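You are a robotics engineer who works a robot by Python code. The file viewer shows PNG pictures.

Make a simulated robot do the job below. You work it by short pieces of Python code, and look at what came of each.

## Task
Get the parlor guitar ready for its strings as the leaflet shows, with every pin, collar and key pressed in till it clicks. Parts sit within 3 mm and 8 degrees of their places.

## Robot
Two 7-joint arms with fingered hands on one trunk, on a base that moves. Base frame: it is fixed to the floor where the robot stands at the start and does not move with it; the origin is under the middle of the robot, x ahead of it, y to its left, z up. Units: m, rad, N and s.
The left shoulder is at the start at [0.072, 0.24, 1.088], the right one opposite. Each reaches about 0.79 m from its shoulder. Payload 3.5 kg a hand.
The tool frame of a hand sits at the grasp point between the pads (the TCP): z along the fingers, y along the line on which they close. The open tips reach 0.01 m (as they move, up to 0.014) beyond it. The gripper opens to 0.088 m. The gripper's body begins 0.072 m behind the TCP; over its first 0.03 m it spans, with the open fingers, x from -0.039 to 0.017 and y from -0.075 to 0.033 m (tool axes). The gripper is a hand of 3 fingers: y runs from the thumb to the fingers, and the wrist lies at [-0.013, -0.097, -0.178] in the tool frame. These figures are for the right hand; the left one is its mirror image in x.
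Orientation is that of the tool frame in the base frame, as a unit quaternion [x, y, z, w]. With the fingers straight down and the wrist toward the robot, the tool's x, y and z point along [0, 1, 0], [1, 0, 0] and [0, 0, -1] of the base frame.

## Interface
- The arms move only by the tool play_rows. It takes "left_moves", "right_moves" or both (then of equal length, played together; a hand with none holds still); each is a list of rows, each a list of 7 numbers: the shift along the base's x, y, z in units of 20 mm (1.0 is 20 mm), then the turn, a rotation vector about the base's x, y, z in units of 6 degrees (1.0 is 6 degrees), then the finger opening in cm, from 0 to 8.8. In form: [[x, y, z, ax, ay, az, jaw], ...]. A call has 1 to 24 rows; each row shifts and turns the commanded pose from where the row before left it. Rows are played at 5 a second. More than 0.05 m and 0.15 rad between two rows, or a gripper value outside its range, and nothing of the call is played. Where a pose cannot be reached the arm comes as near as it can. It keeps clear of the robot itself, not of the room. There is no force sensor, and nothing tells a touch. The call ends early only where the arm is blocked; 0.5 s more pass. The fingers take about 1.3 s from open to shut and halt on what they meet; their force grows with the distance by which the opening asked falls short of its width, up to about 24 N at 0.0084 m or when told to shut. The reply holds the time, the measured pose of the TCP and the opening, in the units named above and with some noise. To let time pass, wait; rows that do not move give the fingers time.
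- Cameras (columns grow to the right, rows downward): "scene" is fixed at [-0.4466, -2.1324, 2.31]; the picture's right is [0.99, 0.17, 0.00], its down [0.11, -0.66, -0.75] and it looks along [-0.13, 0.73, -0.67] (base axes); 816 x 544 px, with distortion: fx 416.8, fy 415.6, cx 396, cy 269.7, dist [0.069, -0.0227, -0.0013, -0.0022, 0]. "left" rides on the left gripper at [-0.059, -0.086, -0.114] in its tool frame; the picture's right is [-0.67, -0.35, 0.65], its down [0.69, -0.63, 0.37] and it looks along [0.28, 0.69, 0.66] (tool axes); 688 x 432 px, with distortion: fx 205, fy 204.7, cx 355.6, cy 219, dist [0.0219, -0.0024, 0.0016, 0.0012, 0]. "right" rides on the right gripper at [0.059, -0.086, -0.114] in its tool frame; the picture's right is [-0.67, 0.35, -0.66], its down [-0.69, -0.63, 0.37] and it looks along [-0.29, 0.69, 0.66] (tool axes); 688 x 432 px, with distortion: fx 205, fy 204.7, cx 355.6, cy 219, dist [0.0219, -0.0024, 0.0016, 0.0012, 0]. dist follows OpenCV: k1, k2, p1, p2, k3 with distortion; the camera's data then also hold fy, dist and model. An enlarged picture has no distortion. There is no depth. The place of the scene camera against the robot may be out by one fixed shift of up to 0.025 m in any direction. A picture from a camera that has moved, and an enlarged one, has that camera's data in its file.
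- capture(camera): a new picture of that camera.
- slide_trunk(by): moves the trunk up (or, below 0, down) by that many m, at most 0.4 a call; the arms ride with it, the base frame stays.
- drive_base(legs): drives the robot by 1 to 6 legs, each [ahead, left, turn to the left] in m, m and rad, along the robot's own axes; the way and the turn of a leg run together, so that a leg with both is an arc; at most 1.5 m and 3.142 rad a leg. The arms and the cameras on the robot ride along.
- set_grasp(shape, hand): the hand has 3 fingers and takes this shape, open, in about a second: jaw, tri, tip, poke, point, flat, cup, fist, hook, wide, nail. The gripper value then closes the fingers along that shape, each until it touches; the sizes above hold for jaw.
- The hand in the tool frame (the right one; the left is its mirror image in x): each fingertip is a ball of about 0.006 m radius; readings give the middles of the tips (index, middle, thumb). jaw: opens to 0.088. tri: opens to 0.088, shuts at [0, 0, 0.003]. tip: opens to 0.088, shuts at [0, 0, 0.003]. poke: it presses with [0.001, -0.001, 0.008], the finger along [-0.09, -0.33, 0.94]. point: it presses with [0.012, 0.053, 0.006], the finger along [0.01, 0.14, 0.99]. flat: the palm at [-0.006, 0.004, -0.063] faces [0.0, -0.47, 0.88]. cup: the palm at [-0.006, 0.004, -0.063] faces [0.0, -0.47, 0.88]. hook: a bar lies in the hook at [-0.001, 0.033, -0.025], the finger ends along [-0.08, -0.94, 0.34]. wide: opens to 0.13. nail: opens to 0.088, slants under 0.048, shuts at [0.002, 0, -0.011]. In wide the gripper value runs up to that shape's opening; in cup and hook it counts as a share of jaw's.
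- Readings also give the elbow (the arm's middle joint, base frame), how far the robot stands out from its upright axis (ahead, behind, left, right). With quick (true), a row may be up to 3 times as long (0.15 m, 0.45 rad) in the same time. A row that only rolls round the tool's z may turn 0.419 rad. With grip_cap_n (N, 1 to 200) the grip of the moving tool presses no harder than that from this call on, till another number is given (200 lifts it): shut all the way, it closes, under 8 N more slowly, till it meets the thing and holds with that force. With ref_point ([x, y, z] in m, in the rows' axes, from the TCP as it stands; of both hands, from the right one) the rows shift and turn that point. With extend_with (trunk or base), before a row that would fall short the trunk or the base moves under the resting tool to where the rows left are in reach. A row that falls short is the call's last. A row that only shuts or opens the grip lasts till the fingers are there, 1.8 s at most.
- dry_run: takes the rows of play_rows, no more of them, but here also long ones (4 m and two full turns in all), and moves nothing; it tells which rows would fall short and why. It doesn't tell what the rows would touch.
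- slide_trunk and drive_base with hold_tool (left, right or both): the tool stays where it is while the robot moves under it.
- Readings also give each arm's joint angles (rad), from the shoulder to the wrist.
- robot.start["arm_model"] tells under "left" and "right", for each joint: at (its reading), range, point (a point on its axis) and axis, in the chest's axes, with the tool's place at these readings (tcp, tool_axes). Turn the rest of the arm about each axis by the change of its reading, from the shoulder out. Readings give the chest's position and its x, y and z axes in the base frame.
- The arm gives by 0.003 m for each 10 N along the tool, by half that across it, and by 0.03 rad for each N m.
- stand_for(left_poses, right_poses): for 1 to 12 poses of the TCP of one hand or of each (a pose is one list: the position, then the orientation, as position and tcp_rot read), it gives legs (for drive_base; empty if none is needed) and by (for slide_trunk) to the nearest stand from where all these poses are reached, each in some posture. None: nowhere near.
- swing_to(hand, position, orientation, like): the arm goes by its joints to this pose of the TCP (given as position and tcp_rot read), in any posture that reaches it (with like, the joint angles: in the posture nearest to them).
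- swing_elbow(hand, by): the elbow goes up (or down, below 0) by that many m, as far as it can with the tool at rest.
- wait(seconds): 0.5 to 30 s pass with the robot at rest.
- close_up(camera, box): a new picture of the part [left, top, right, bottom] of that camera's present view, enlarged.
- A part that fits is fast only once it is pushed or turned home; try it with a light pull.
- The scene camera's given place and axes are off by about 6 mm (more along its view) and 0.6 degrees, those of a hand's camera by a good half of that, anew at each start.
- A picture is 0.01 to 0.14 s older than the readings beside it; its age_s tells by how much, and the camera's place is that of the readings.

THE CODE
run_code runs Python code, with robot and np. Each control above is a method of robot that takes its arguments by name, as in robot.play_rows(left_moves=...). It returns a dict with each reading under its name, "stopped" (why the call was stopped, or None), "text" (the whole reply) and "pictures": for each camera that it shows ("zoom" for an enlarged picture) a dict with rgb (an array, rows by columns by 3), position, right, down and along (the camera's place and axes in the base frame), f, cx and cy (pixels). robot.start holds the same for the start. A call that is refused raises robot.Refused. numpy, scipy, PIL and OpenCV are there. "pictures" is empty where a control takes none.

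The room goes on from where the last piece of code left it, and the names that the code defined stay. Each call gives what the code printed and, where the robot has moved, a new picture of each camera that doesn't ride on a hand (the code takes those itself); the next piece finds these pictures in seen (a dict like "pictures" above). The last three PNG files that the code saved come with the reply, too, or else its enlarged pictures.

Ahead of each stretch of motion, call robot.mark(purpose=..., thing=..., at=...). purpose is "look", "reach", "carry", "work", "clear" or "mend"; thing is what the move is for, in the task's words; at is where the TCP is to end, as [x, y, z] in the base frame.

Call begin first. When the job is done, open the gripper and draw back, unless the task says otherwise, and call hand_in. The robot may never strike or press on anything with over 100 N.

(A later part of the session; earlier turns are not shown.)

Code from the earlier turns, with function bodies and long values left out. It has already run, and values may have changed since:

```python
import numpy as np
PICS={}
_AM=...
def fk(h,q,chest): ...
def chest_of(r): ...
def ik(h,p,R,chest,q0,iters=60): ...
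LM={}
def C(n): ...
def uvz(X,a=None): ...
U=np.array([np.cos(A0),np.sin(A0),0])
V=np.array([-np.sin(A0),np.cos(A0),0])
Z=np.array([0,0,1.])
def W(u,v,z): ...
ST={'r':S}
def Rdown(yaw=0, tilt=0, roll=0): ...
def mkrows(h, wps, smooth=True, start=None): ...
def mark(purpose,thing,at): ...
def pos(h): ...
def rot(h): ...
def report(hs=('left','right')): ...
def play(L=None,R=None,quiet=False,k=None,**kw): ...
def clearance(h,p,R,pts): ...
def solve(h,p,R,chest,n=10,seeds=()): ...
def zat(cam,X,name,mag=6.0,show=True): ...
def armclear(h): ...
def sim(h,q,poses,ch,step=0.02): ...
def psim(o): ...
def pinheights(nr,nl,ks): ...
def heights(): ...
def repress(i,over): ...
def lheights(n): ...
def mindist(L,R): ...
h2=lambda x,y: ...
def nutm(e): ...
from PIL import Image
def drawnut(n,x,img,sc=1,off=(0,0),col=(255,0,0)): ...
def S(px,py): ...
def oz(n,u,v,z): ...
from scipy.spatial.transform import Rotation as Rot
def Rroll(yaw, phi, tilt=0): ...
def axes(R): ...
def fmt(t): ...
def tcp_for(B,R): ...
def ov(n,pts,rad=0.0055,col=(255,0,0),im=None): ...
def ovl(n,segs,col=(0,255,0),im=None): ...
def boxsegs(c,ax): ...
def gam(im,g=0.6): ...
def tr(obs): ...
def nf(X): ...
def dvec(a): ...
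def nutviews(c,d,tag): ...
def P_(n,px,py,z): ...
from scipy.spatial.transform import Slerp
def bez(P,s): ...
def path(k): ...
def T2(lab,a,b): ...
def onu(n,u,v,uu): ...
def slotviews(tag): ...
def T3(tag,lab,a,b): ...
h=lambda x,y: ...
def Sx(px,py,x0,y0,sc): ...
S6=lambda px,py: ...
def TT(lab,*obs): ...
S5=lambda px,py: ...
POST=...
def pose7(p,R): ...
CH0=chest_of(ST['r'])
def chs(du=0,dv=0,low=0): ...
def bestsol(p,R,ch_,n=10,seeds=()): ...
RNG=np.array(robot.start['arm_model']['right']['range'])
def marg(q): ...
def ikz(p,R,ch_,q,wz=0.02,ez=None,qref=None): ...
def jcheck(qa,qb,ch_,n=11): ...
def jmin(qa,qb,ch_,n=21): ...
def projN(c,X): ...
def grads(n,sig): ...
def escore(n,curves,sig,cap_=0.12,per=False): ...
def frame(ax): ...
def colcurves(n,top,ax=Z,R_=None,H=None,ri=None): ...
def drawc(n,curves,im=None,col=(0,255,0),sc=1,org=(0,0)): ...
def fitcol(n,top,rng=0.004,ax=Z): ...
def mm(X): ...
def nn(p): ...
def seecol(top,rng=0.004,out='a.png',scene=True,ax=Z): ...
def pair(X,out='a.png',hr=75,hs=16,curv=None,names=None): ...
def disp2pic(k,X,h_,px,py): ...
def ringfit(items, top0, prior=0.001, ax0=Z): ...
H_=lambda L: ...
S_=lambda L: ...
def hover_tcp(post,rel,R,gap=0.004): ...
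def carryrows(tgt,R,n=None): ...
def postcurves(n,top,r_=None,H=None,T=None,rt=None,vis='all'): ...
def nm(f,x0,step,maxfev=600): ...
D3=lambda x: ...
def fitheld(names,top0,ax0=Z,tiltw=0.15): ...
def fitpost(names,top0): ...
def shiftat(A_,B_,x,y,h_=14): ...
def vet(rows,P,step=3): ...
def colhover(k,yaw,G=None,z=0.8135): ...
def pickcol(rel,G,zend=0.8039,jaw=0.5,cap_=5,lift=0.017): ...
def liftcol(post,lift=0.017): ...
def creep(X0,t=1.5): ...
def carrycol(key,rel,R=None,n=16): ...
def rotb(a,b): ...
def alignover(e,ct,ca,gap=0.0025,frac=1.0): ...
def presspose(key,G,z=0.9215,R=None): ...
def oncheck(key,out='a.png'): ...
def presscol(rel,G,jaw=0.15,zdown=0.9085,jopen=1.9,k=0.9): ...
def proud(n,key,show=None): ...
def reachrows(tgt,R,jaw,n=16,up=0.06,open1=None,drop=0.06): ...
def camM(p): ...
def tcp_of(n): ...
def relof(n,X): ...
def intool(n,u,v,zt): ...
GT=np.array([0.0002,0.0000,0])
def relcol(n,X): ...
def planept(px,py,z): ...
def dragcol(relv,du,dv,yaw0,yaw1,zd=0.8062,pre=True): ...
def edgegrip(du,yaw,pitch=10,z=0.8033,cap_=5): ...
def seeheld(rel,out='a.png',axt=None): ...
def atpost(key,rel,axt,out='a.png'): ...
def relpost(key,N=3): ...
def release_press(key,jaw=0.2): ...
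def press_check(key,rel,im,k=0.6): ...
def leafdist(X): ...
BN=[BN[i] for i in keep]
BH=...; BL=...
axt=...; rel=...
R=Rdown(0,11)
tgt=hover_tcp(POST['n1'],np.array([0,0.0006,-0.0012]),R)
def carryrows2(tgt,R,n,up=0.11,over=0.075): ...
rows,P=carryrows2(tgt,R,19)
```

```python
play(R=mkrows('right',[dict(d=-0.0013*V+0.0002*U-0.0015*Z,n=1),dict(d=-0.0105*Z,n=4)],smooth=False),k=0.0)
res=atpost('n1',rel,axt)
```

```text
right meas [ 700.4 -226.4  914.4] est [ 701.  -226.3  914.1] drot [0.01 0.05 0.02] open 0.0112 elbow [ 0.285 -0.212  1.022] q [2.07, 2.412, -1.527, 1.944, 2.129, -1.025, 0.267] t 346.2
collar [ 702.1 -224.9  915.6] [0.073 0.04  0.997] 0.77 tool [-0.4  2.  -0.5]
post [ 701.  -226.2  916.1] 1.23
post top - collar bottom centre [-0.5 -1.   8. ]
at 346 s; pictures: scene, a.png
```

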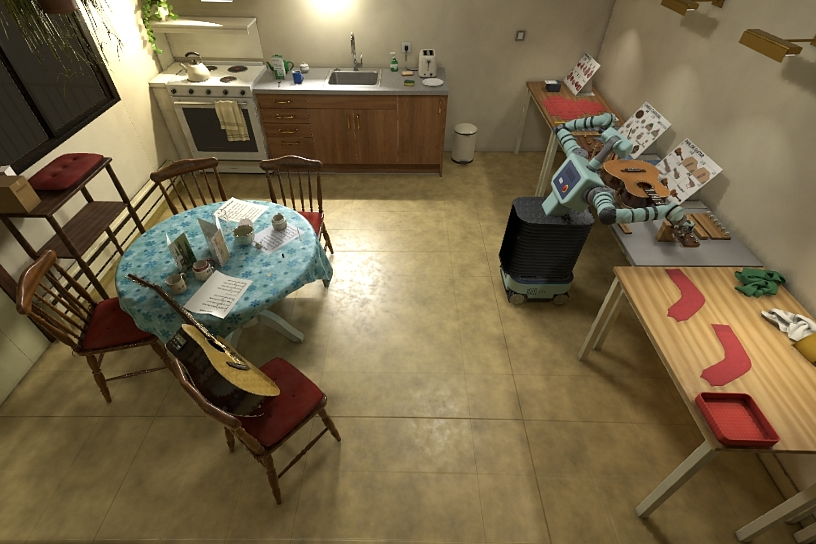

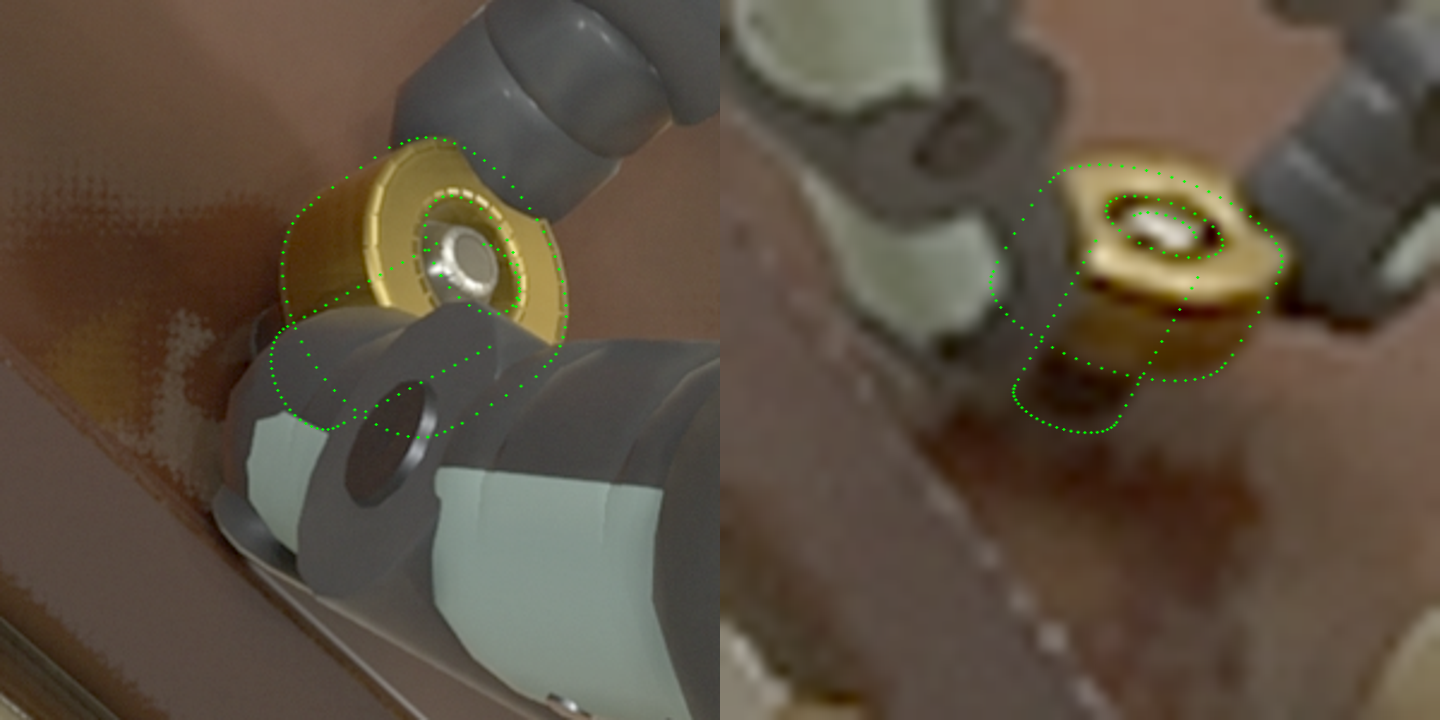

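```python
rel,im=release_press('n1')
if abs(rel[0])<0.002 and abs(rel[1])<0.0025: press_check('n1',rel,im)
```

```text
right meas [ 699.8 -227.2  921.9] est [ 700.7 -226.4  921.5] drot [ 0.3  -0.35  0.08] open 0.0179 elbow [ 0.318 -0.214  1.038] q [1.984, 2.297, -1.398, 1.824, 2.257, -1.302, 0.372] t 348.1
[[ 0.5  0.8 10.8]]
r436 n1 proud [ 5.97 -0.13] 0.54 0.35
right meas [ 700.7 -226.5  916.2] est [ 701.  -226.4  908.5] drot [ 0.04 -0.75  0.07] open 0.0034 elbow [ 0.317 -0.215  1.041] q [1.977, 2.3, -1.421, 1.838, 2.234, -1.253, 0.356] t 350.2
pressed: give 7.7 0.0034 [[0.0012, 0.0069, 0.0029], [-0.0079, -0.0027, -0.0395], [0.0002, -0.0084, 0.002]]
right meas [ 699.4 -226.8  925.3] est [ 701.  -226.4  924.5] drot [ 0.16 -0.19 -0.09] open 0.0201 elbow [ 0.318 -0.213  1.041] q [1.972, 2.297, -1.382, 1.822, 2.262, -1.304, 0.372] t 351.0
r438 n1 proud [6.42 0.41] 0.46 0.35
at 351 s; pictures: scene, x.png, b.png
```

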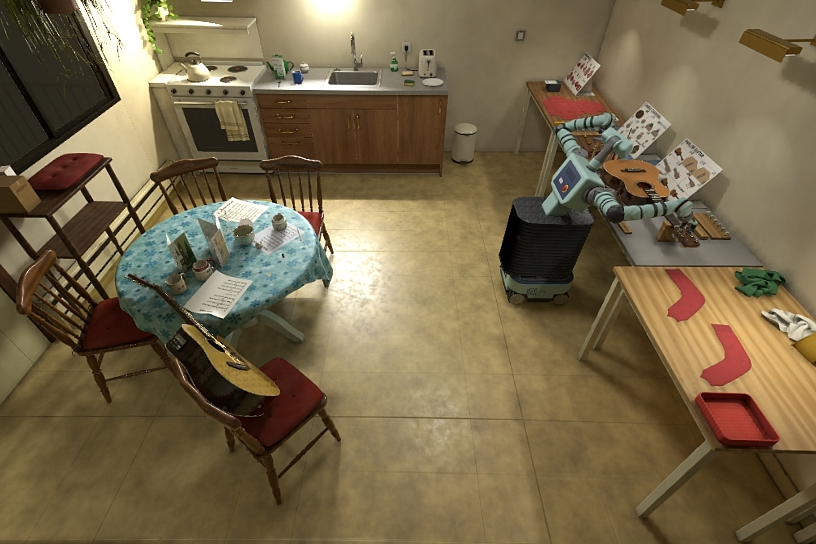

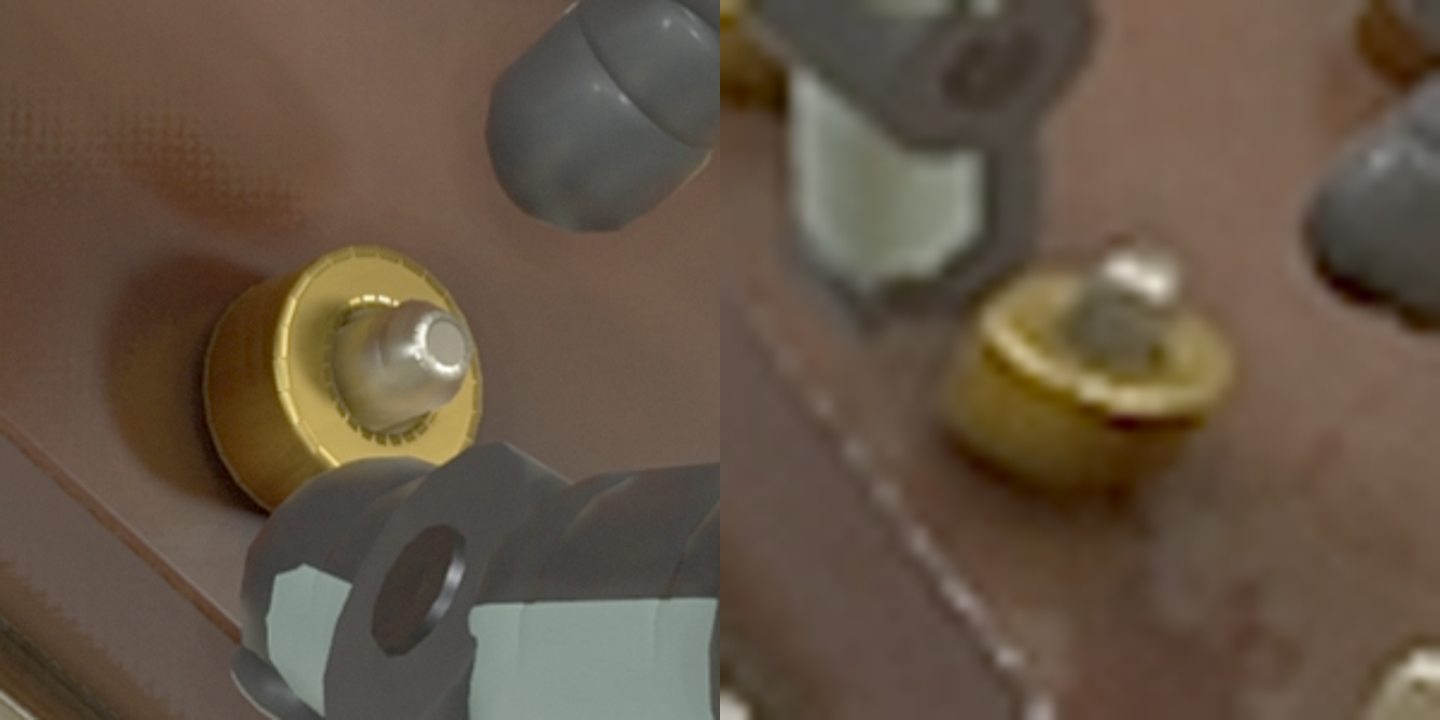

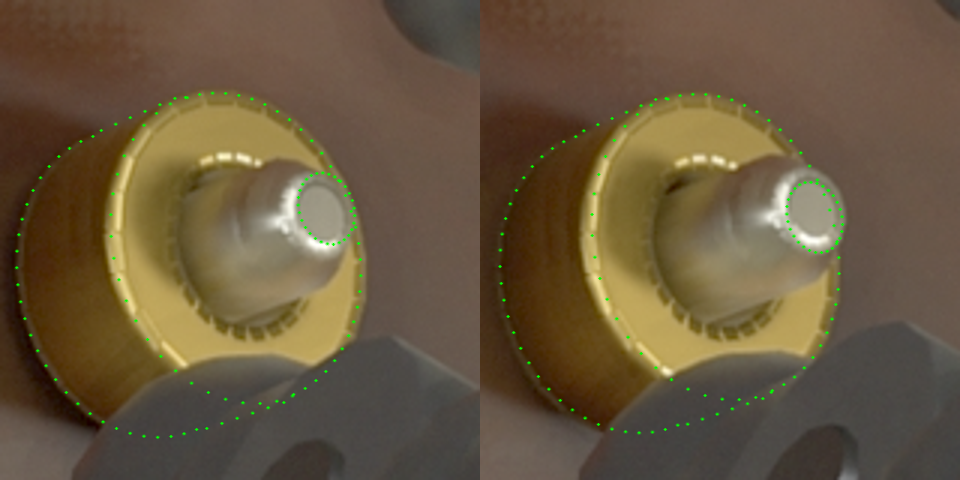

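```python
print(np.round(RNG,2))
print({k:mm(LM[k]) for k in LM if k.startswith('key')})
def Ryz(y,z):
    y=y/np.linalg.norm(y); z=z/np.linalg.norm(z); return Rot.from_matrix(np.c_[np.cross(y,z),y,z])
def Rpick(s,psi):
    a=np.radians(psi); return Ryz(s*V,np.sin(a)*U-np.cos(a)*Z)
def Rins(th):
    a=np.radians(th); return Ryz(-Z,np.cos(a)*U+np.sin(a)*V)
def sols(p,R,ch_,h='right',n=14,top=3):
    out=solve(h,p,R.as_matrix(),ch_,n=n,seeds=[np.array(ST['r'][h+'_joint angles'])])
    L=[]
    for sc,cl,w,q in out:
        m=_AM[h]['rng']; mg=np.minimum(q-m[:,0],m[:,1]-q).min(); el=uvz(fk(h,q,ch_)[2][3])
        L.append((cl,w,mg,q,el))
    return L
def pr(L,top=3):
    if not L: print('   none')
    for cl,w,mg,q,el in L[:top]: print('   clr %4.0f %-12s mg %.2f q %s el %s'%(cl*1000,w,mg,np.round(q,2),np.round(el,2)))
import time; t0=time.time()
ch=chs(0.0,0,0.12) if False else chest_of(ST['r'])
for th in (-30,0,20,40):
    print('near',th); pr(sols(W(0.66,-0.226,0.8786),Rins(th),ch))
print(time.time()-t0)
```

```text
[[-1.15  2.97]
 [-0.4   2.57]
 [-2.57  2.57]
 [ 0.03  2.51]
 [-2.86  2.86]
 [-2.86  2.86]
 [-3.    3.  ]]
{'key0': array([1052. ,  120.2,  815.3]), 'key1': array([1049.6,   80. ,  816.7]), 'key2': array([1051.2,   40.1,  815.4]), 'key3': array([1049.7,    0.5,  816.1]), 'key4': array([1048.5,  -39. ,  816.3]), 'key5': array([1050.2,  -79.9,  814.9])}
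near -30
   none
near 0
   clr   55 knuckle/table mg 0.26 q [-0.3   0.93  1.19  2.25 -2.15  1.43 -0.36] el [ 0.24 -0.2   0.83]
   clr   55 knuckle/table mg 0.19 q [-0.81  1.08  1.26  2.24  1.77 -0.88 -2.81] el [ 0.2  -0.2   0.94]
   clr   55 knuckle/table mg 0.00 q [-1.15  1.15  1.36  2.24  1.79 -0.56 -2.91] el [ 0.2  -0.2   1.02]
near 20
   clr   55 knuckle/table mg 0.49 q [ 2.46  0.87  1.92  2.02 -0.57 -2.37  1.42] el [ 0.62 -0.05  1.11]
   clr   55 knuckle/table mg 0.00 q [-0.47  1.04  1.2   2.01  2.25 -1.32  3.  ] el [ 0.23 -0.21  0.88]
   clr   55 knuckle/table mg 0.00 q [-0.06  0.91  1.21  2.02  2.22 -1.81 -3.  ] el [ 0.29 -0.19  0.79]
near 40
   clr   47 thumb/head   mg 0.42 q [ 2.48  1.    1.99  1.74 -0.77 -2.44  1.35] el [ 0.6  -0.09  1.11]
   clr   47 thumb/head   mg 0.32 q [ 2.43  0.98  1.98  1.74 -0.67 -2.54  1.42] el [ 0.6  -0.09  1.1 ]
   clr   43 fore/wood    mg 0.63 q [ 0.13  0.98  1.17  1.74 -2.14  2.23 -1.56] el [ 0.34 -0.2   0.79]
1.055046558380127
at 351 s; pictures: none, as the robot has not moved
```

```python
q=np.array(ST['r']['right_joint angles']); p,R,pts,ax=fk('right',q,ch)
for i in range(7): print(i+1,'pt',np.round(R.T@(pts[i]-p)*1000),'ax',np.round(R.T@ax[i],2),' uvz',mm(pts[i]),np.round(uvz(ax[i]),2))
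print(np.linalg.norm(pts[3]-pts[1]),np.linalg.norm(pts[5]-pts[3]))
print(uvz(CH0[0]),uvz(ch[0]))
```

```text
1 pt [ 355. -343.  -13.] ax [-0.95  0.13 -0.27]  uvz [354.8 126.3 938. ] [ 0.12 -0.96  0.27]
2 pt [ 296. -315.  -30.] ax [-0.27 -0.01  0.96]  uvz [382.6  67.1 954.7] [ 0.   -0.27 -0.96]
3 pt [ 213. -342.  -54.] ax [-0.92 -0.3  -0.26]  uvz [355.6 -16.  978. ] [-0.3  -0.92  0.26]
4 pt [  13. -377. -117.] ax [ 0.32 -0.17 -0.93]  uvz [ 320.1 -216.4 1040. ] [-0.18  0.32  0.93]
5 pt [ -14. -288. -143.] ax [ 0.01  0.98 -0.18]  uvz [ 408.4 -243.2 1066.3] [0.98 0.01 0.19]
6 pt [ -13.  -97. -178.] ax [-0.81  0.55  0.21]  uvz [ 599.3 -242.1 1102.9] [ 0.55 -0.81 -0.21]
7 pt [ -13.  -64. -134.] ax [0.  0.6 0.8]  uvz [ 632.8 -241.8 1059.2] [ 0.61  0.   -0.79]
0.30258965415202577 0.28740658845034256
[0.3186 0.3003 0.9556] [0.3203 0.3005 0.9526]
at 351 s; pictures: none, as the robot has not moved
```

```python
def fam(p,R,ch_,ezs=(0.95,1.0,1.05,1.1),q6max=1.95,verbose=True,q1min=0.9):
    out=[]
    for ez in ezs:
        got={}
        for q2 in (1.0,2.2):
          for w in ([2.0,-1.2,0.3],[2.0,-1.2,2.6],[2.0,-1.2,-2.6],[-1.1,1.2,0.],[-1.1,1.2,2.5],[-1.1,1.2,-2.5]):
            q0=np.r_[1.9,q2,-1.35,1.5,w]
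            q,e=ik('right',p,R.as_matrix(),ch_,q0,30)
            if e>0.02: continue
            q,e,o=ikz(p,R,ch_,q,ez=ez)
            if e>1e-3 or q[0]<q1min or q[2]>0: continue
            key=tuple(np.round(q/0.5).astype(int))
            cl,wn=clearance('right',o[0],o[1],o[2]); mg=np.minimum(q-RNG[:,0],RNG[:,1]-q).min()
            got[key]=(cl,wn,mg,q,uvz(o[2][3]))
        out+=list(got.values())
    if verbose: pr(out,99)
    return out
t0=time.time()
ch=chs(0.02,0,0)
for th in (20,35,50):
    print('near',th); fam(W(0.66,-0.226,0.8786),Rins(th),ch,ezs=(1.03,))
for psi in (20,35,50):
  for k in (0,2):
    print('pick +1',psi,k); fam(LM['key%d'%k],Rpick(1,psi),ch,ezs=(1.0,))
print(time.time()-t0)
```

```text
near 20
   none
near 35
   clr   50 thumb/head   mg 0.01 q [ 1.71  2.56 -1.78  1.86 -0.53  1.09 -1.83] el [ 0.27 -0.18  1.06]
near 50
   clr   40 thumb/head   mg 0.12 q [ 1.94  2.44 -1.87  1.64 -0.79  1.47 -2.02] el [ 0.3  -0.21  1.03]
pick +1 20 0
   none
pick +1 20 2
   none
pick +1 35 0
   clr   20 thumb/trays  mg 0.02 q [ 2.02  0.9  -1.72  0.82  2.84 -0.91 -1.55] el [ 0.68 -0.04  1.  ]
   clr   20 thumb/trays  mg 0.79 q [ 2.03  0.9  -1.73  0.82 -0.76  0.91  1.11] el [ 0.68 -0.04  1.  ]
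pick +1 35 2
   clr   20 thumb/trays  mg 0.01 q [ 1.92  0.97 -1.55  0.69  2.85 -1.12 -1.61] el [ 0.67 -0.06  0.98]
   clr   20 thumb/trays  mg 0.65 q [ 2.03  0.96 -1.87  0.68 -0.57  1.08  0.83] el [ 0.67 -0.06  1.  ]
pick +1 50 0
   clr    4 cam/trays    mg 0.15 q [ 1.99  1.05 -1.72  1.14  2.71 -0.47 -1.81] el [ 0.66 -0.08  1.  ]
   clr    4 cam/trays    mg 0.85 q [ 1.99  1.05 -1.71  1.14 -0.67  0.47  1.09] el [ 0.66 -0.08  1.  ]
pick +1 50 2
   clr    4 cam/trays    mg 0.01 q [ 1.89  1.15 -1.61  1.05  2.85 -0.66 -1.96] el [ 0.64 -0.11  0.99]
   clr    4 cam/trays    mg 0.80 q [ 1.97  1.14 -1.76  1.05 -0.44  0.64  0.75] el [ 0.65 -0.1   1.  ]
7.426241636276245
at 351 s; pictures: none, as the robot has not moved
```

```python
def pose7(p,R): return [*map(float,p),*map(float,R.as_quat())]
def stand(poses):
    try:
        r=robot.stand_for(right_poses=[pose7(p,R) for p,R in poses]); return r.get('legs'),r.get('by'),r['text'][:200]
    except robot.Refused as ex: return str(ex)
def RA(side,sy,phi):
    # option A insertion: tool y = sy*V, tool z phi below the key's axis
    a=np.radians(phi); return Ryz(sy*V,side*np.cos(a)*U-np.sin(a)*Z)
for th in (105,120,135,-105,-120,-135):
    print('B far',th,stand([(W(0.79,v,0.8786),Rins(th)) for v in (-0.185,-0.267)]))
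for sy in (1,-1):
  for phi in (45,60):
    print('A far',sy,phi,stand([(W(0.79,v,0.8786),RA(-1,sy,phi)) for v in (-0.185,-0.267)]))
    print('A near',sy,phi,stand([(W(0.66,v,0.8786),RA(1,sy,phi)) for v in (-0.185,-0.267)]))
for th in (-30,0,30,45):
    print('B near',th,stand([(W(0.66,v,0.8786),Rins(th)) for v in (-0.185,-0.267)]))
```

```text
B far 105 ([[0.075, -0.225, 0.0]], 0.0, 'legs: [[0.075, -0.225, 0.0]]\nby: 0.0')
B far 120 ([[0.075, -0.3, 0.0]], 0.0, 'legs: [[0.075, -0.3, 0.0]]\nby: 0.0')
B far 135 ([[0.075, -0.3, 0.0]], 0.0, 'legs: [[0.075, -0.3, 0.0]]\nby: 0.0')
B far -105 ([[0.075, 0.0, 0.0]], 0.0, 'legs: [[0.075, 0.0, 0.0]]\nby: 0.0')
B far -120 ([[0.075, 0.0, 0.0]], 0.0, 'legs: [[0.075, 0.0, 0.0]]\nby: 0.0')
B far -135 ([[0.075, -0.15, 0.0]], 0.0, 'legs: [[0.075, -0.15, 0.0]]\nby: 0.0')
A far 1 45 ([[0.075, -0.3, 0.0]], 0.0, 'legs: [[0.075, -0.3, 0.0]]\nby: 0.0')
A near 1 45 ([], 0.0, 'legs: []\nby: 0.0')
A far 1 60 ([[0.075, -0.3, 0.0]], 0.0, 'legs: [[0.075, -0.3, 0.0]]\nby: 0.0')
A near 1 60 ([[0.075, 0.0, 0.0]], 0.0, 'legs: [[0.075, 0.0, 0.0]]\nby: 0.0')
A far -1 45 ([[0.075, -0.15, 0.0]], 0.0, 'legs: [[0.075, -0.15, 0.0]]\nby: 0.0')
A near -1 45 ([], 0.0, 'legs: []\nby: 0.0')
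A far -1 60 ([[0.075, -0.075, 0.0]], 0.0, 'legs: [[0.075, -0.075, 0.0]]\nby: 0.0')
A near -1 60 ([], 0.0, 'legs: []\nby: 0.0')
B near -30 ([], 0.1, 'legs: []\nby: 0.1')
B near 0 ([], 0.0, 'legs: []\nby: 0.0')
B near 30 ([], 0.0, 'legs: []\nby: 0.0')
B near 45 ([], 0.0, 'legs: []\nby: 0.0')
at 351 s; pictures: scene
```

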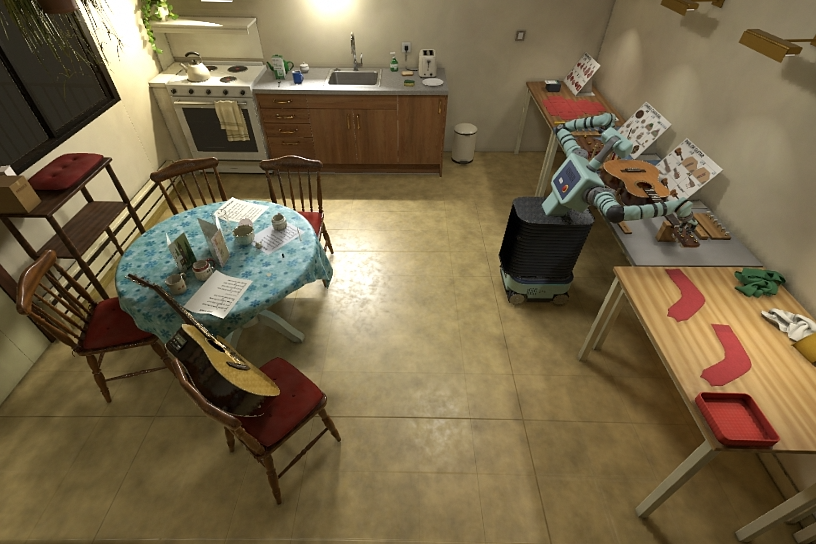

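```python
def rows_to(P,jaw=2.0):
    p0,R0=pos('right'),rot('right'); rows=[]
    for p,R in P:
        rows.append([*map(float,(p-p0)/0.02),*map(float,(R*R0.inv()).as_rotvec()/np.radians(6)),jaw]); p0,R0=p,R
    return rows
ch=chest_of(ST['r']); q=np.array(ST['r']['right_joint angles'])
for q7 in (0.37,-1.5,1.8):
    P=[]
    for q6 in (-1.3,-1.6,-1.8,-2.0,-2.2,-2.4):
        qq=q.copy(); qq[5]=q6; qq[6]=q7; qq[1]=1.9; o=fk('right',qq,ch); P.append((o[0],Rot.from_matrix(o[1])))
    r=robot.dry_run(right_moves=rows_to(P)); print(q7,r['text'][:600])
for dv in (-0.2,-0.3):
  c2=chs(0.022,dv,0)
  for th in (110,125):
    print('B far',dv,th); fam(W(0.79,-0.226,0.8786),Rins(th),c2,ezs=(1.03,))
for dv in (0,-0.1,-0.2):
  c2=chs(0.022,dv,0)
  for th in (-110,-125):
    print('B far',dv,th); fam(W(0.79,-0.226,0.8786),Rins(th),c2,ezs=(1.03,))
  print('A far -1',dv); fam(W(0.79,-0.226,0.8786),RA(-1,-1,55),c2,ezs=(1.03,))
```

```text
0.37 every row is in reach
right fingertips at the last pose, as now bent (base frame): [[0.714, -0.142, 0.897], [0.724, -0.115, 0.933], [0.698, -0.151, 0.924]]
-1.5 every row is in reach
right fingertips at the last pose, as now bent (base frame): [[0.749, -0.15, 0.903], [0.74, -0.117, 0.935], [0.774, -0.146, 0.925]]
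1.8 every row is in reach
right fingertips at the last pose, as now bent (base frame): [[0.724, -0.119, 0.882], [0.728, -0.105, 0.927], [0.7, -0.099, 0.892]]
B far -0.2 110
   clr   16 palm2/head   mg 0.37 q [ 2.04  1.55 -1.87  1.25 -1.01  2.05 -2.63] el [ 0.56 -0.38  1.03]
B far -0.2 125
   none
B far -0.3 110
   clr   16 palm2/head   mg 0.76 q [ 2.02  1.51 -1.73  1.51 -0.86  1.7  -2.24] el [ 0.57 -0.48  1.03]
B far -0.3 125
   clr   37 palm2/head   mg 0.40 q [ 2.06  1.34 -1.8   1.31 -1.02  2.03 -2.6 ] el [ 0.61 -0.44  1.03]
B far 0 -110
   clr   26 thumb/head   mg 0.20 q [ 2.05  1.4  -1.75  1.45  2.31 -2.66  0.24] el [ 0.6  -0.15  1.03]
   clr   26 thumb/head   mg 0.02 q [ 2.18  1.38 -1.95  1.44 -2.84  2.5   1.32] el [ 0.6  -0.15  1.05]
B far 0 -125
   clr   39 thumb/head   mg 0.11 q [ 2.09  1.27 -1.88  1.15  2.55 -2.75  0.39] el [ 0.62 -0.13  1.03]
   clr   39 thumb/head   mg 0.01 q [ 2.13  1.26 -1.96  1.15 -2.85  2.66  1.23] el [ 0.62 -0.12  1.04]
A far -1 0
   clr   39 thumb/head   mg 0.01 q [ 2.19  1.38 -1.89  1.16  2.64 -2.85  2.67] el [ 0.6  -0.15  1.05]
   clr   39 thumb/head   mg 0.01 q [ 2.28  1.36 -2.04  1.16 -2.85  2.69 -2.88] el [ 0.6  -0.14  1.06]
B far -0.1 -110
   clr   26 thumb/head   mg 0.01 q [ 2.19  1.22 -1.88  1.54  2.72 -2.85  0.68] el [ 0.63 -0.21  1.05]
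   clr   26 thumb/head   mg 0.01 q [ 2.24  1.21 -1.96  1.54 -2.85  2.73  1.36] el [ 0.63 -0.21  1.06]
B far -0.1 -125
   clr   39 thumb/head   mg 0.01 q [ 2.27  1.11 -2.09  1.29  2.85 -2.75  0.65] el [ 0.65 -0.18  1.06]
   clr   39 thumb/head   mg 0.01 q [ 2.23  1.12 -2.03  1.29 -2.8   2.85  1.32] el [ 0.64 -0.19  1.05]
A far -1 -0.1
   clr   39 thumb/head   mg 0.01 q [ 2.46  1.22 -2.25  1.35  2.85 -2.68  2.81] el [ 0.61 -0.2   1.1 ]
   clr   39 thumb/head   mg 0.01 q [ 2.4   1.25 -2.14  1.35 -2.77  2.85 -2.75] el [ 0.61 -0.21  1.09]
B far -0.2 -110
   clr   26 thumb/head   mg 0.01 q [ 2.35  0.96 -2.05  1.51  2.85 -2.68  0.72] el [ 0.66 -0.24  1.08]
   clr   26 thumb/head   mg 0.01 q [ 2.29  0.98 -1.97  1.52 -2.76  2.85  1.44] el [ 0.66 -0.25  1.07]
B far -0.2 -125
   clr   39 thumb/head   mg 0.01 q [ 2.32  0.91 -2.1   1.3  -2.56  2.85  1.5 ] el [ 0.67 -0.23  1.07]
A far -1 -0.2
   clr   39 thumb/head   mg 0.01 q [ 2.47  1.06 -2.17  1.41 -2.52  2.85 -2.52] el [ 0.64 -0.26  1.11]
at 351 s; pictures: scene
```

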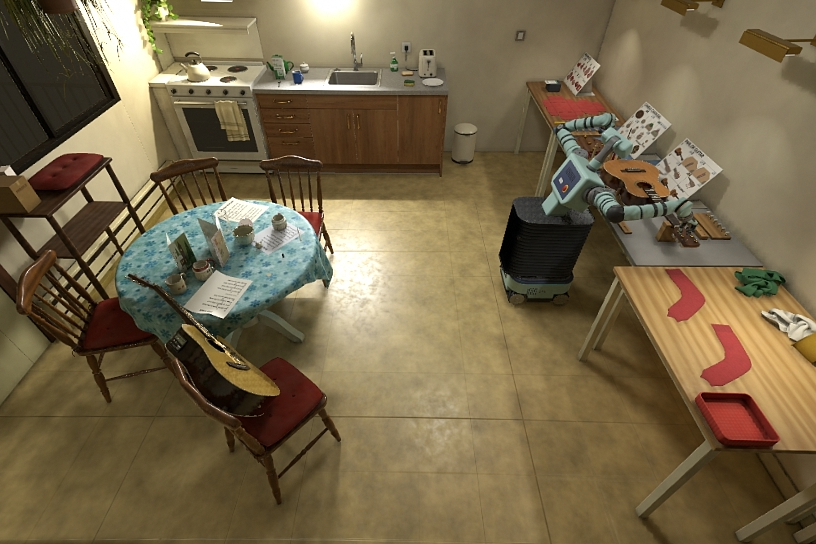

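```python
i=BN.index('trays'); BH[i]=[1.075,0.14,0.803]
BN.append('keys'); BL=np.vstack([BL,[1.04,-0.084,0.78]]); BH=np.vstack([BH,[1.062,0.124,0.821]])
t0=time.time()
for dv in (0,0.06):
  c2=chs(0.022,dv,0)
  for th in (-120,-130):
    for v in (-0.185,-0.267):
      print('B far dv',dv,'th',th,'v',v); pr([x for x in fam(W(0.79,v,0.8786),Rins(th),c2,ezs=(1.07,1.11),verbose=False) if x[3][5]<0],9)
print(time.time()-t0)
```

```text
B far dv 0 th -120 v -0.185
   clr   27 thumb/rest   mg 0.34 q [ 2.32  1.2  -2.22  1.32  2.52 -2.45  0.26] el [ 0.63 -0.1   1.07]
   clr   27 thumb/rest   mg 0.01 q [ 2.48  1.07 -2.56  1.31  2.53 -2.15  0.04] el [ 0.63 -0.07  1.1 ]
B far dv 0 th -120 v -0.267
   clr   34 thumb/head   mg 0.16 q [ 2.34  1.23 -2.41  1.15  2.32 -2.16 -0.14] el [ 0.62 -0.11  1.07]
   clr   34 thumb/head   mg 0.01 q [ 2.4   1.18 -2.56  1.15  2.36 -2.06 -0.2 ] el [ 0.62 -0.1   1.08]
B far dv 0 th -130 v -0.185
   clr   36 thumb/rest   mg 0.17 q [ 2.33  1.09 -2.38  1.12  2.7  -2.43  0.24] el [ 0.64 -0.08  1.07]
   clr   36 thumb/rest   mg 0.01 q [ 2.4   1.02 -2.56  1.12  2.72 -2.28  0.11] el [ 0.65 -0.06  1.08]
B far dv 0 th -130 v -0.267
   clr   42 thumb/head   mg 0.01 q [ 2.29  1.09 -2.56  0.91  2.56 -2.18 -0.16] el [ 0.64 -0.09  1.06]
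   clr   42 thumb/head   mg 0.01 q [ 2.29  1.09 -2.56  0.91  2.56 -2.18 -0.16] el [ 0.64 -0.09  1.06]
B far dv 0.06 th -120 v -0.185
   clr   27 thumb/rest   mg 0.22 q [ 2.34  1.23 -2.34  1.21  2.36 -2.25 -0.03] el [ 0.62 -0.05  1.07]
   clr   27 thumb/rest   mg 0.01 q [ 2.43  1.16 -2.56  1.2   2.4  -2.09 -0.13] el [ 0.62 -0.04  1.09]
B far dv 0.06 th -120 v -0.267
   clr   34 thumb/head   mg 0.01 q [ 2.31  1.2  -2.56  0.96  2.28 -1.95 -0.43] el [ 0.62 -0.05  1.06]
   clr   34 thumb/head   mg 0.01 q [ 2.31  1.2  -2.56  0.96  2.28 -1.95 -0.43] el [ 0.62 -0.05  1.06]
B far dv 0.06 th -130 v -0.185
   clr   36 thumb/rest   mg 0.01 q [ 2.33  1.08 -2.56  0.98  2.6  -2.21 -0.08] el [ 0.64 -0.02  1.07]
   clr   36 thumb/rest   mg 0.01 q [ 2.33  1.08 -2.56  0.98  2.6  -2.21 -0.08] el [ 0.64 -0.02  1.07]
B far dv 0.06 th -130 v -0.267
   clr   42 thumb/head   mg 0.01 q [ 2.15  1.08 -2.56  0.62  2.52 -2.09 -0.44] el [ 0.65 -0.03  1.02]
   clr   42 thumb/head   mg 0.01 q [ 2.15  1.08 -2.56  0.62  2.52 -2.09 -0.44] el [ 0.65 -0.03  1.02]
21.753769159317017
at 351 s; pictures: none, as the robot has not moved
```

```python
def seg(A,B,n,lift=0.0):
    sl=Slerp([0,1],Rot.concatenate([A[1],B[1]]))
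    return [(A[0]+(B[0]-A[0])*s+lift*4*s*(1-s)*Z,sl(s)) for s in np.linspace(0,1,n+1)[1:]]
def drypath(P):
    r=robot.dry_run(right_moves=rows_to(P)); return r['text'].split('\nright fingertips')[0][:700]
sh=-0.022*U
cur=(pos('right'),rot('right'))
q0=np.array(ST['r']['right_joint angles']); ch=chest_of(ST['r'])
for s,psi in ((1,50),(1,35)):
    pk=(LM['key1']+sh,Rpick(s,psi)); up=(pk[0]+0.05*Z,pk[1])
    near=(W(0.645,-0.226,0.8786)+sh,Rins(s*psi)); nup=(near[0]+0.07*Z,near[1])
    P=seg(cur,up,6,0.06)+[pk,up]+seg(up,nup,8,0.06)+[near]
    print('near',s,psi,drypath(P)); psim(sim('right',q0,P,ch)[5::2])
for s,psi in ((1,55),):
  for v in (-0.185,-0.267):
    pk=(LM['key4']+sh,Rpick(s,psi)); up=(pk[0]+0.05*Z,pk[1])
    far=(W(0.805,v,0.8786)+sh,Rins(180+psi)); fup=(far[0]+0.03*Z+0.01*U,far[1])
    P=seg(cur,up,6,0.06)+[pk,up]+seg(up,fup,10,0.03)+[far]
    print('far',s,psi,drypath(P)); psim(sim('right',q0,P,ch)[6::2])
```

```text
near 1 50 right hand would fall short: row 16, 17 (row 16: joint 5, 7 at its end (1 is at the shoulder); short by 0.045 m and 0.192 rad; another posture of the arm reaches the last pose; with extend_with the robot looks for a place from which the rows are in reach)
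  err   0.0 clr   22 fore/neck      margin 0.59 minq6 0.75 q [ 1.78  1.12 -1.15  1.14  2.27 -0.82 -1.44] elbow [ 0.63 -0.11  0.97]
  err   0.0 clr    1 fore/neck      margin 0.59 minq6 0.76 q [ 1.78  1.12 -1.15  1.14  2.27 -0.82 -1.44] elbow [ 0.63 -0.11  0.97]
  err   0.0 clr   47 fore/head      margin 0.45 minq6 0.87 q [ 1.61  1.57 -0.96  1.59  2.41 -0.92 -1.88] elbow [ 0.53 -0.2   1.  ]
  err  11.8 clr   34 knuckle/neck   margin 0.00 minq6 0.96 q [ 1.56  2.02 -1.05  1.78  2.86 -1.   -2.73] elbow [ 0.41 -0.22  1.05]
  err   1.6 clr   18 knuckle/head   margin 0.00 minq6 1.29 q [ 2.7   2.37 -1.92  1.78  2.8  -1.58 -3.  ] elbow [ 0.33 -0.23  0.96]
  err  59.0 clr   58 knuckle/head   margin 0.00 minq6 2.13 q [ 2.97  2.57 -1.84  1.61  2.86 -2.42 -3.  ] elbow [ 0.32 -0.22  0.9 ]
near 1 35 every row is in reach
  err   0.0 clr   31 upper/neck     margin 0.42 minq6 1.11 q [ 1.89  0.96 -1.16  0.8   2.45 -1.23 -1.3 ] elbow [ 0.65 -0.06  0.98]
  err   0.0 clr   17 upper/neck     margin 0.42 minq6 1.16 q [ 1.89  0.96 -1.16  0.8   2.45 -1.23 -1.3 ] elbow [ 0.65 -0.06  0.98]
  err   0.0 clr   58 fore/head      margin 0.48 minq6 1.21 q [ 1.82  1.48 -1.07  1.47  2.39 -1.23 -1.52] elbow [ 0.55 -0.18  1.01]
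  err   0.0 clr   48 knuckle/neck   margin 0.28 minq6 1.16 q [ 1.66  1.96 -0.99  1.81  2.58 -1.16 -2.16] elbow [ 0.42 -0.22  1.05]
  err   0.4 clr   26 knuckle/head   margin 0.00 minq6 1.11 q [ 1.95  2.38 -1.39  1.94  2.79 -1.21 -3.  ] elbow [ 0.3  -0.21  1.04]
  err  60.2 clr   56 knuckle/head   margin 0.00 minq6 1.80 q [ 2.97  2.57 -1.76  1.84  2.68 -2.14 -3.  ] elbow [ 0.32 -0.22  0.9 ]
far 1 55 every row is in reach
  err   0.0 clr  -27 fore/head      margin 0.16 minq6 0.85 q [ 1.61  1.22 -1.15  0.98  2.71 -0.85 -2.01] elbow [ 0.6  -0.14  0.94]
  err   0.0 clr   24 fore/head      margin 0.25 minq6 0.88 q [ 1.9   1.36 -1.39  1.14  2.46 -0.9  -1.55] elbow [ 0.58 -0.15  1.01]
  err   0.0 clr   71 cam/head       margin 0.63 minq6 1.07 q [ 2.19  1.38 -1.66  1.25  2.18 -1.2  -0.94] elbow [ 0.58 -0.14  1.05]
  err   0.0 clr  106 cam/head       margin 0.61 minq6 1.49 q [ 2.35  1.31 -1.83  1.23  2.18 -1.62 -0.56] elbow [ 0.58 -0.12  1.08]
  err   0.0 clr   93 knuckle/rest   margin 0.54 minq6 1.88 q [ 2.42  1.2  -2.02  1.16  2.32 -2.   -0.27] elbow [ 0.6  -0.1   1.09]
  err   0.0 clr   56 knuckle/rest   margin 0.30 minq6 2.21 q [ 2.41  1.09 -2.26  1.08  2.54 -2.3  -0.01] elbow [ 0.62 -0.07  1.09]
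  err   0.0 clr   25 thumb/rest     margin 0.17 minq6 2.35 q [ 2.35  1.07 -2.39  1.13  2.61 -2.35  0.13] elbow [ 0.63 -0.07  1.07]
far 1 55 every row is in reach
  err   0.0 clr  -27 fore/head      margin 0.16 minq6 0.85 q [ 1.61  1.22 -1.15  0.98  2.71 -0.85 -2.01] elbow [ 0.6  -0.14  0.94]
  err   0.0 clr   23 fore/head      margin 0.25 minq6 0.90 q [ 1.88  1.36 -1.38  1.11  2.48 -0.92 -1.57] elbow [ 0.58 -0.15  1.  ]
  err   0.0 clr   67 cam/head       margin 0.60 minq6 1.09 q [ 2.16  1.4  -1.63  1.2   2.21 -1.22 -1.02] elbow [ 0.57 -0.15  1.05]
  err   0.0 clr   96 cam/head       margin 0.66 minq6 1.49 q [ 2.31  1.35 -1.79  1.16  2.18 -1.63 -0.67] elbow [ 0.58 -0.13  1.07]
  err   0.0 clr   93 thumb/head     margin 0.60 minq6 1.87 q [ 2.35  1.26 -1.97  1.05  2.25 -1.98 -0.42] elbow [ 0.59 -0.11  1.08]
  err   0.0 clr   61 thumb/head     margin 0.41 minq6 2.17 q [ 2.3   1.17 -2.16  0.92  2.36 -2.25 -0.23] elbow [ 0.61 -0.1   1.06]
  err   0.0 clr   32 thumb/head     margin 0.31 minq6 2.30 q [ 2.21  1.17 -2.26  0.93  2.39 -2.3  -0.11] elbow [ 0.62 -0.1   1.04]
at 351 s; pictures: scene
```

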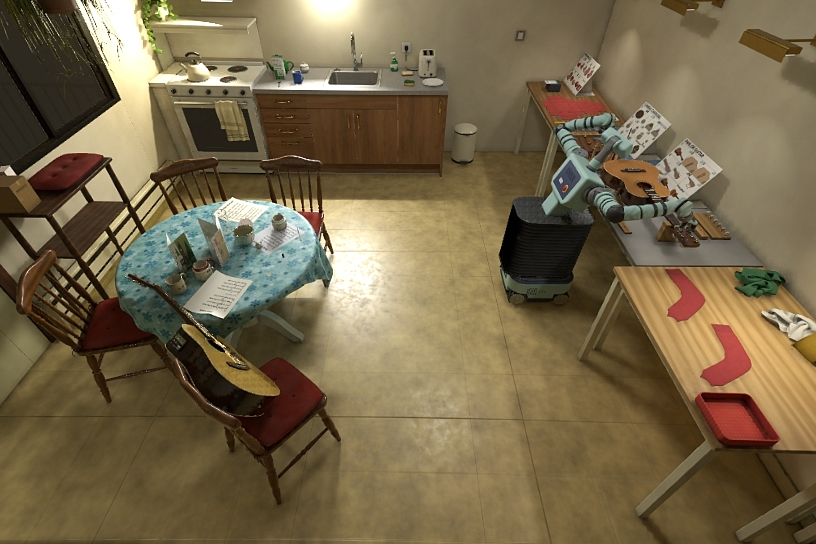

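```python
R=Rdown(0,5); t=LM['col1']-R.apply(GT); t[2]=0.830
rows,P=reachrows(t,R,2.0,n=20,drop=0.07)
ok=vet(rows,P,5)
t2=t.copy(); t2[2]=0.806
psim(sim('right',np.array(ST['r']['right_joint angles']),P[1::4]+[P[-1],(t2,R),(t2-0.08*U,R)],chest_of(ST['r']))[-3:])
m=nn('s'); zat('scene',LM['col1'],m,show=False); uv=projN(C(m),LM['col1']); a,b=int(uv[0]),int(uv[1])
im=np.array(Image.fromarray(gam(PICS[m]['rgb'],0.7)).crop((a-60,b-45,a+60,b+45)).resize((960,720),Image.LANCZOS))
Image.fromarray(drawc(m,colcurves(m,LM['col1']),im,sc=8,org=(a-60,b-45))).save('a.png')
```

```text
err   0.0 clr   50 thumb/head     margin 0.30 minq6 1.33 q [ 1.96  2.24 -1.32  1.8   2.25 -1.36  0.45] elbow [ 0.34 -0.22  1.04]
  err   0.0 clr   58 thumb/head     margin 0.37 minq6 1.35 q [ 1.96  1.89 -1.21  1.77  2.05 -1.4   0.81] elbow [ 0.44 -0.22  1.04]
  err   0.0 clr   73 thumb/head     margin 0.73 minq6 1.40 q [ 1.99  1.37 -1.25  1.48  1.78 -1.4   1.04] elbow [ 0.58 -0.15  1.03]
  err   0.0 clr   42 upper/neck     margin 0.93 minq6 1.24 q [ 1.98  0.9  -1.28  0.97  1.61 -1.24  0.94] elbow [ 0.66 -0.04  1.  ]
  err   0.0 clr   20 upper/neck     margin 0.71 minq6 1.15 q [ 1.96  0.76 -1.28  0.74  1.58 -1.15  0.82] elbow [ 0.68 -0.    0.98]
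max step 36.04681122047977 0.36627241439184544
every row is in reach
  err   0.0 clr   20 upper/neck     margin 0.71 minq6 1.15 q [ 1.95  0.76 -1.28  0.74  1.58 -1.15  0.82] elbow [ 0.68 -0.    0.98]
  err   0.2 clr    9 upper/neck     margin 0.72 minq6 1.10 q [ 1.92  0.75 -1.29  0.76  1.55 -1.1   0.84] elbow [ 0.68 -0.    0.97]
  err   0.1 clr   16 upper/neck     margin 0.93 minq6 1.13 q [ 1.89  1.06 -1.35  1.4   1.45 -1.21  1.26] elbow [ 0.64 -0.09  0.98]
at 351 s; pictures: scene, a.png
```

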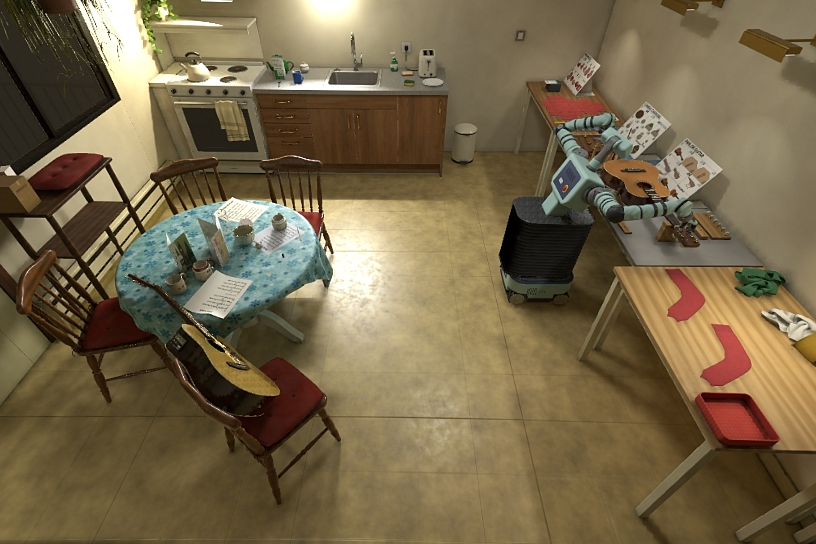

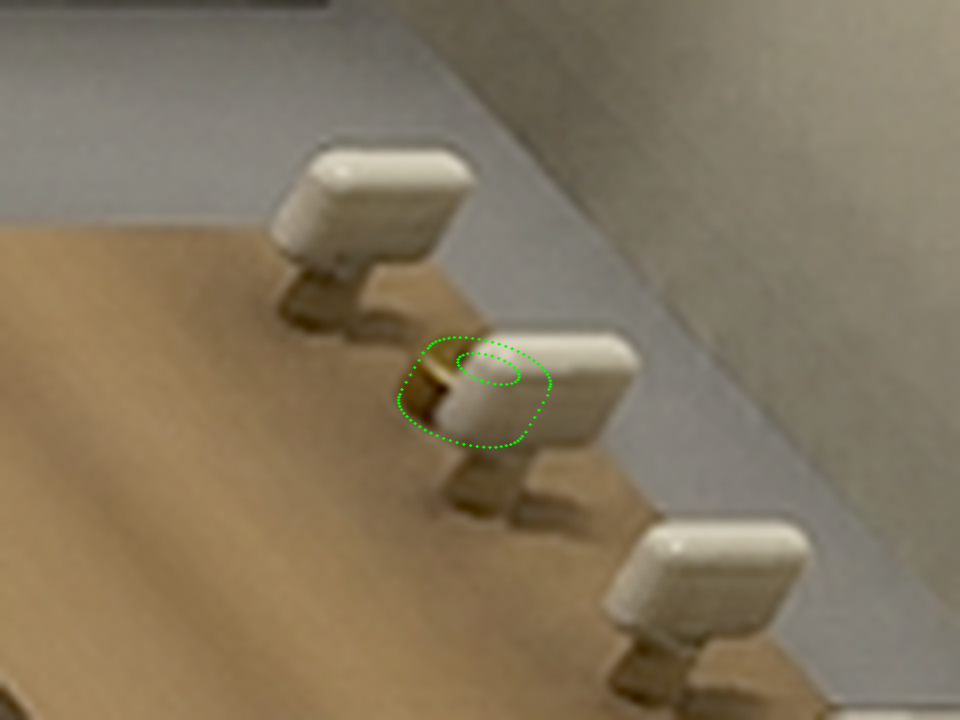

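```python
mark('reach','collar',t)
play(R=rows); print(armclear('right'))
X,n=seecol(LM['col1']); relv=relcol(n,X); print(np.round(relv*1000,1),ST['r']['right_fingertips'])
m=nn('s'); zat('scene',W(0.9,0.05,0.9),m,mag=5,show=False); Image.fromarray(gam(PICS[m]['rgb'],0.8)).resize((1224,816),Image.LANCZOS).save('b.png')
```

```text
right meas [1059.1  101.9  830.4] est [1060.7  101.6  830. ] drot [0.02 0.2  0.1 ] open 0.0201 elbow [ 0.672 -0.009  0.982] q [1.955, 0.791, -1.272, 0.799, 1.578, -1.169, 0.857] t 356.2
(np.float64(0.0223543088161526), 'upper/neck')
collar [1059.5  100.2  803.8] score 0.67 in tool [-1.7 -1.8 26.5]
z true 830.7
[-1.2 -1.9 26.4] [[-0.0006, 0.0158, 0.0029], [-0.0079, -0.0027, -0.0395], [-0.0001, -0.0169, 0.0041]]
at 356 s; pictures: scene, a.png, b.png
```

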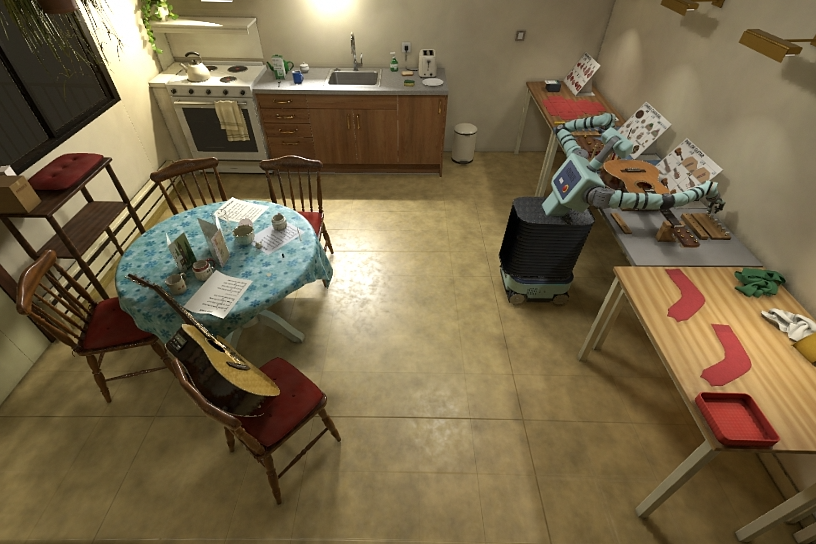

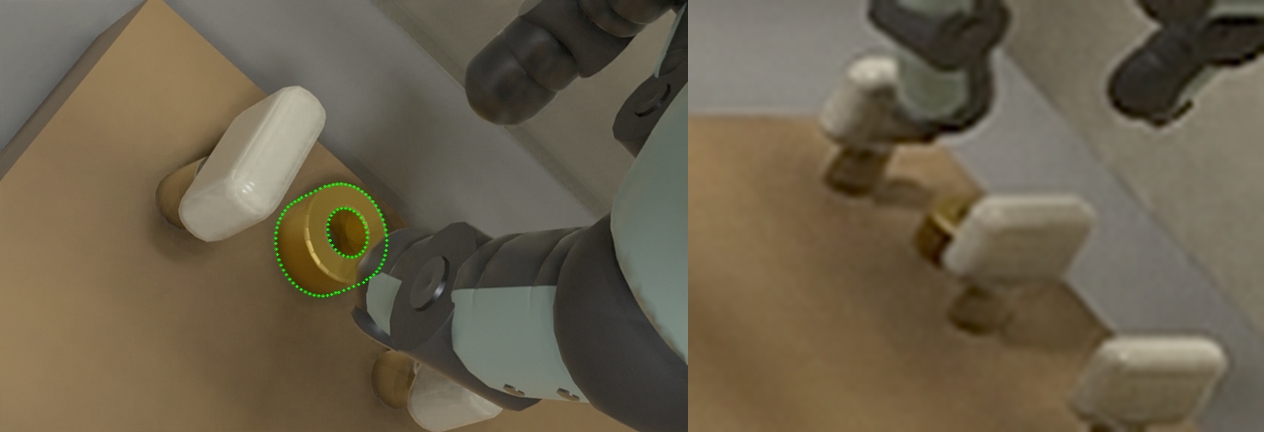

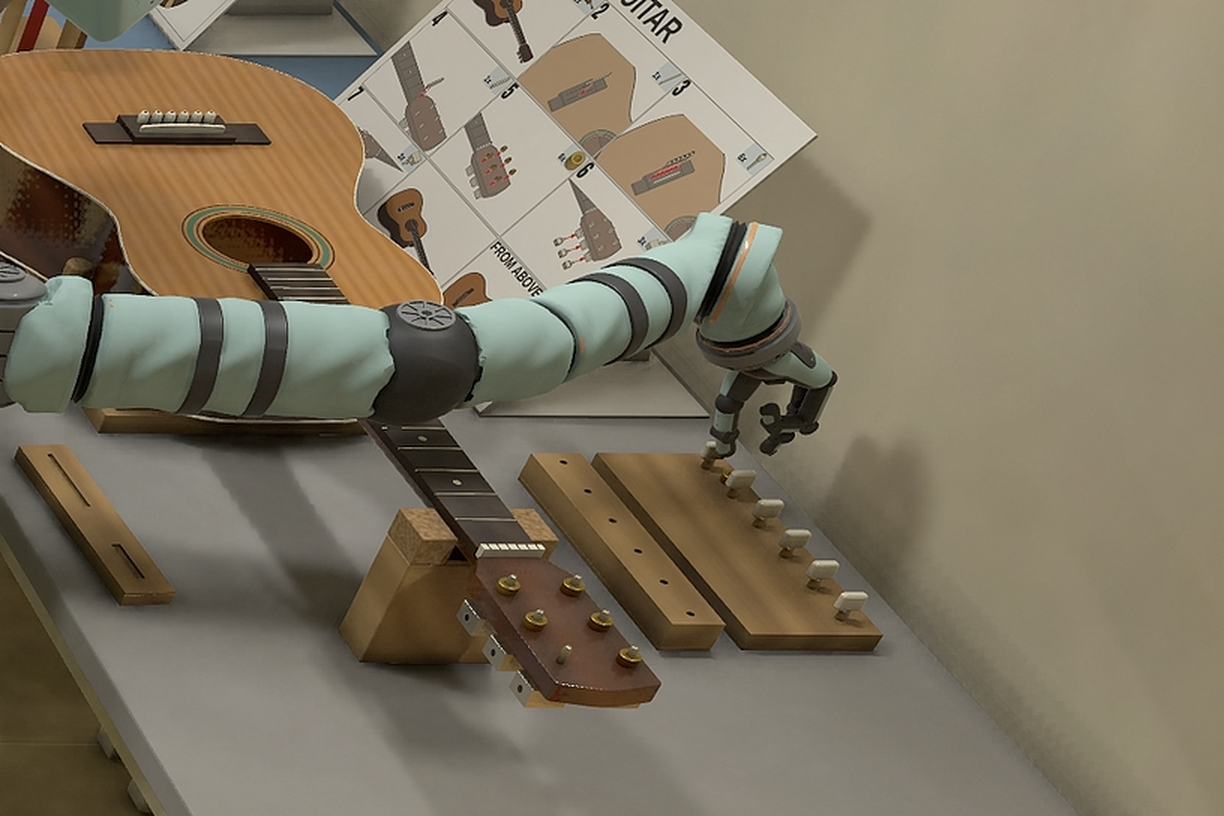

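```python
t3=pos('right')-0.0012*V; t3[2]=0.811
mark('reach','collar',t3)
r=robot.swing_elbow(hand='right',by=0.02); ST['r']=r; report(['right'])
play(R=mkrows('right',[dict(p=t3,n=3)],smooth=False),k=0.25); print(armclear('right'))
X,n=seecol(W(1.0597,0.1003,0.8042)); relv=relcol(n,X); print(np.round(relv*1000,1),ST['r']['right_fingertips'])
```

```text
right meas [1059.4  101.6  829.9] est [1059.6  101.8  830.3] drot [ 0.01  0.06 -0.06] open 0.0201 elbow [ 0.674 -0.006  0.996] q [2.025, 0.799, -1.478, 0.792, 1.705, -1.075, 0.845] t 357.0
right meas [1061.1  100.2  810.4] est [1059.6  100.6  811. ] drot [ 0.01  0.06 -0.06] open 0.0201 elbow [ 0.672 -0.008  0.988] q [1.993, 0.798, -1.48, 0.803, 1.672, -1.038, 0.852] t 358.2
(np.float64(0.026426696703595556), 'knuckle/wall')
collar [1059.4  102.   804.2] score 0.62 in tool [ 1.8 -2.3  6. ]
z true 811.0
[ 0.4 -0.7  6.8] [[-0.0006, 0.0158, 0.0029], [-0.0079, -0.0027, -0.0395], [-0.0001, -0.0169, 0.0041]]
at 358 s; pictures: scene, a.png
```

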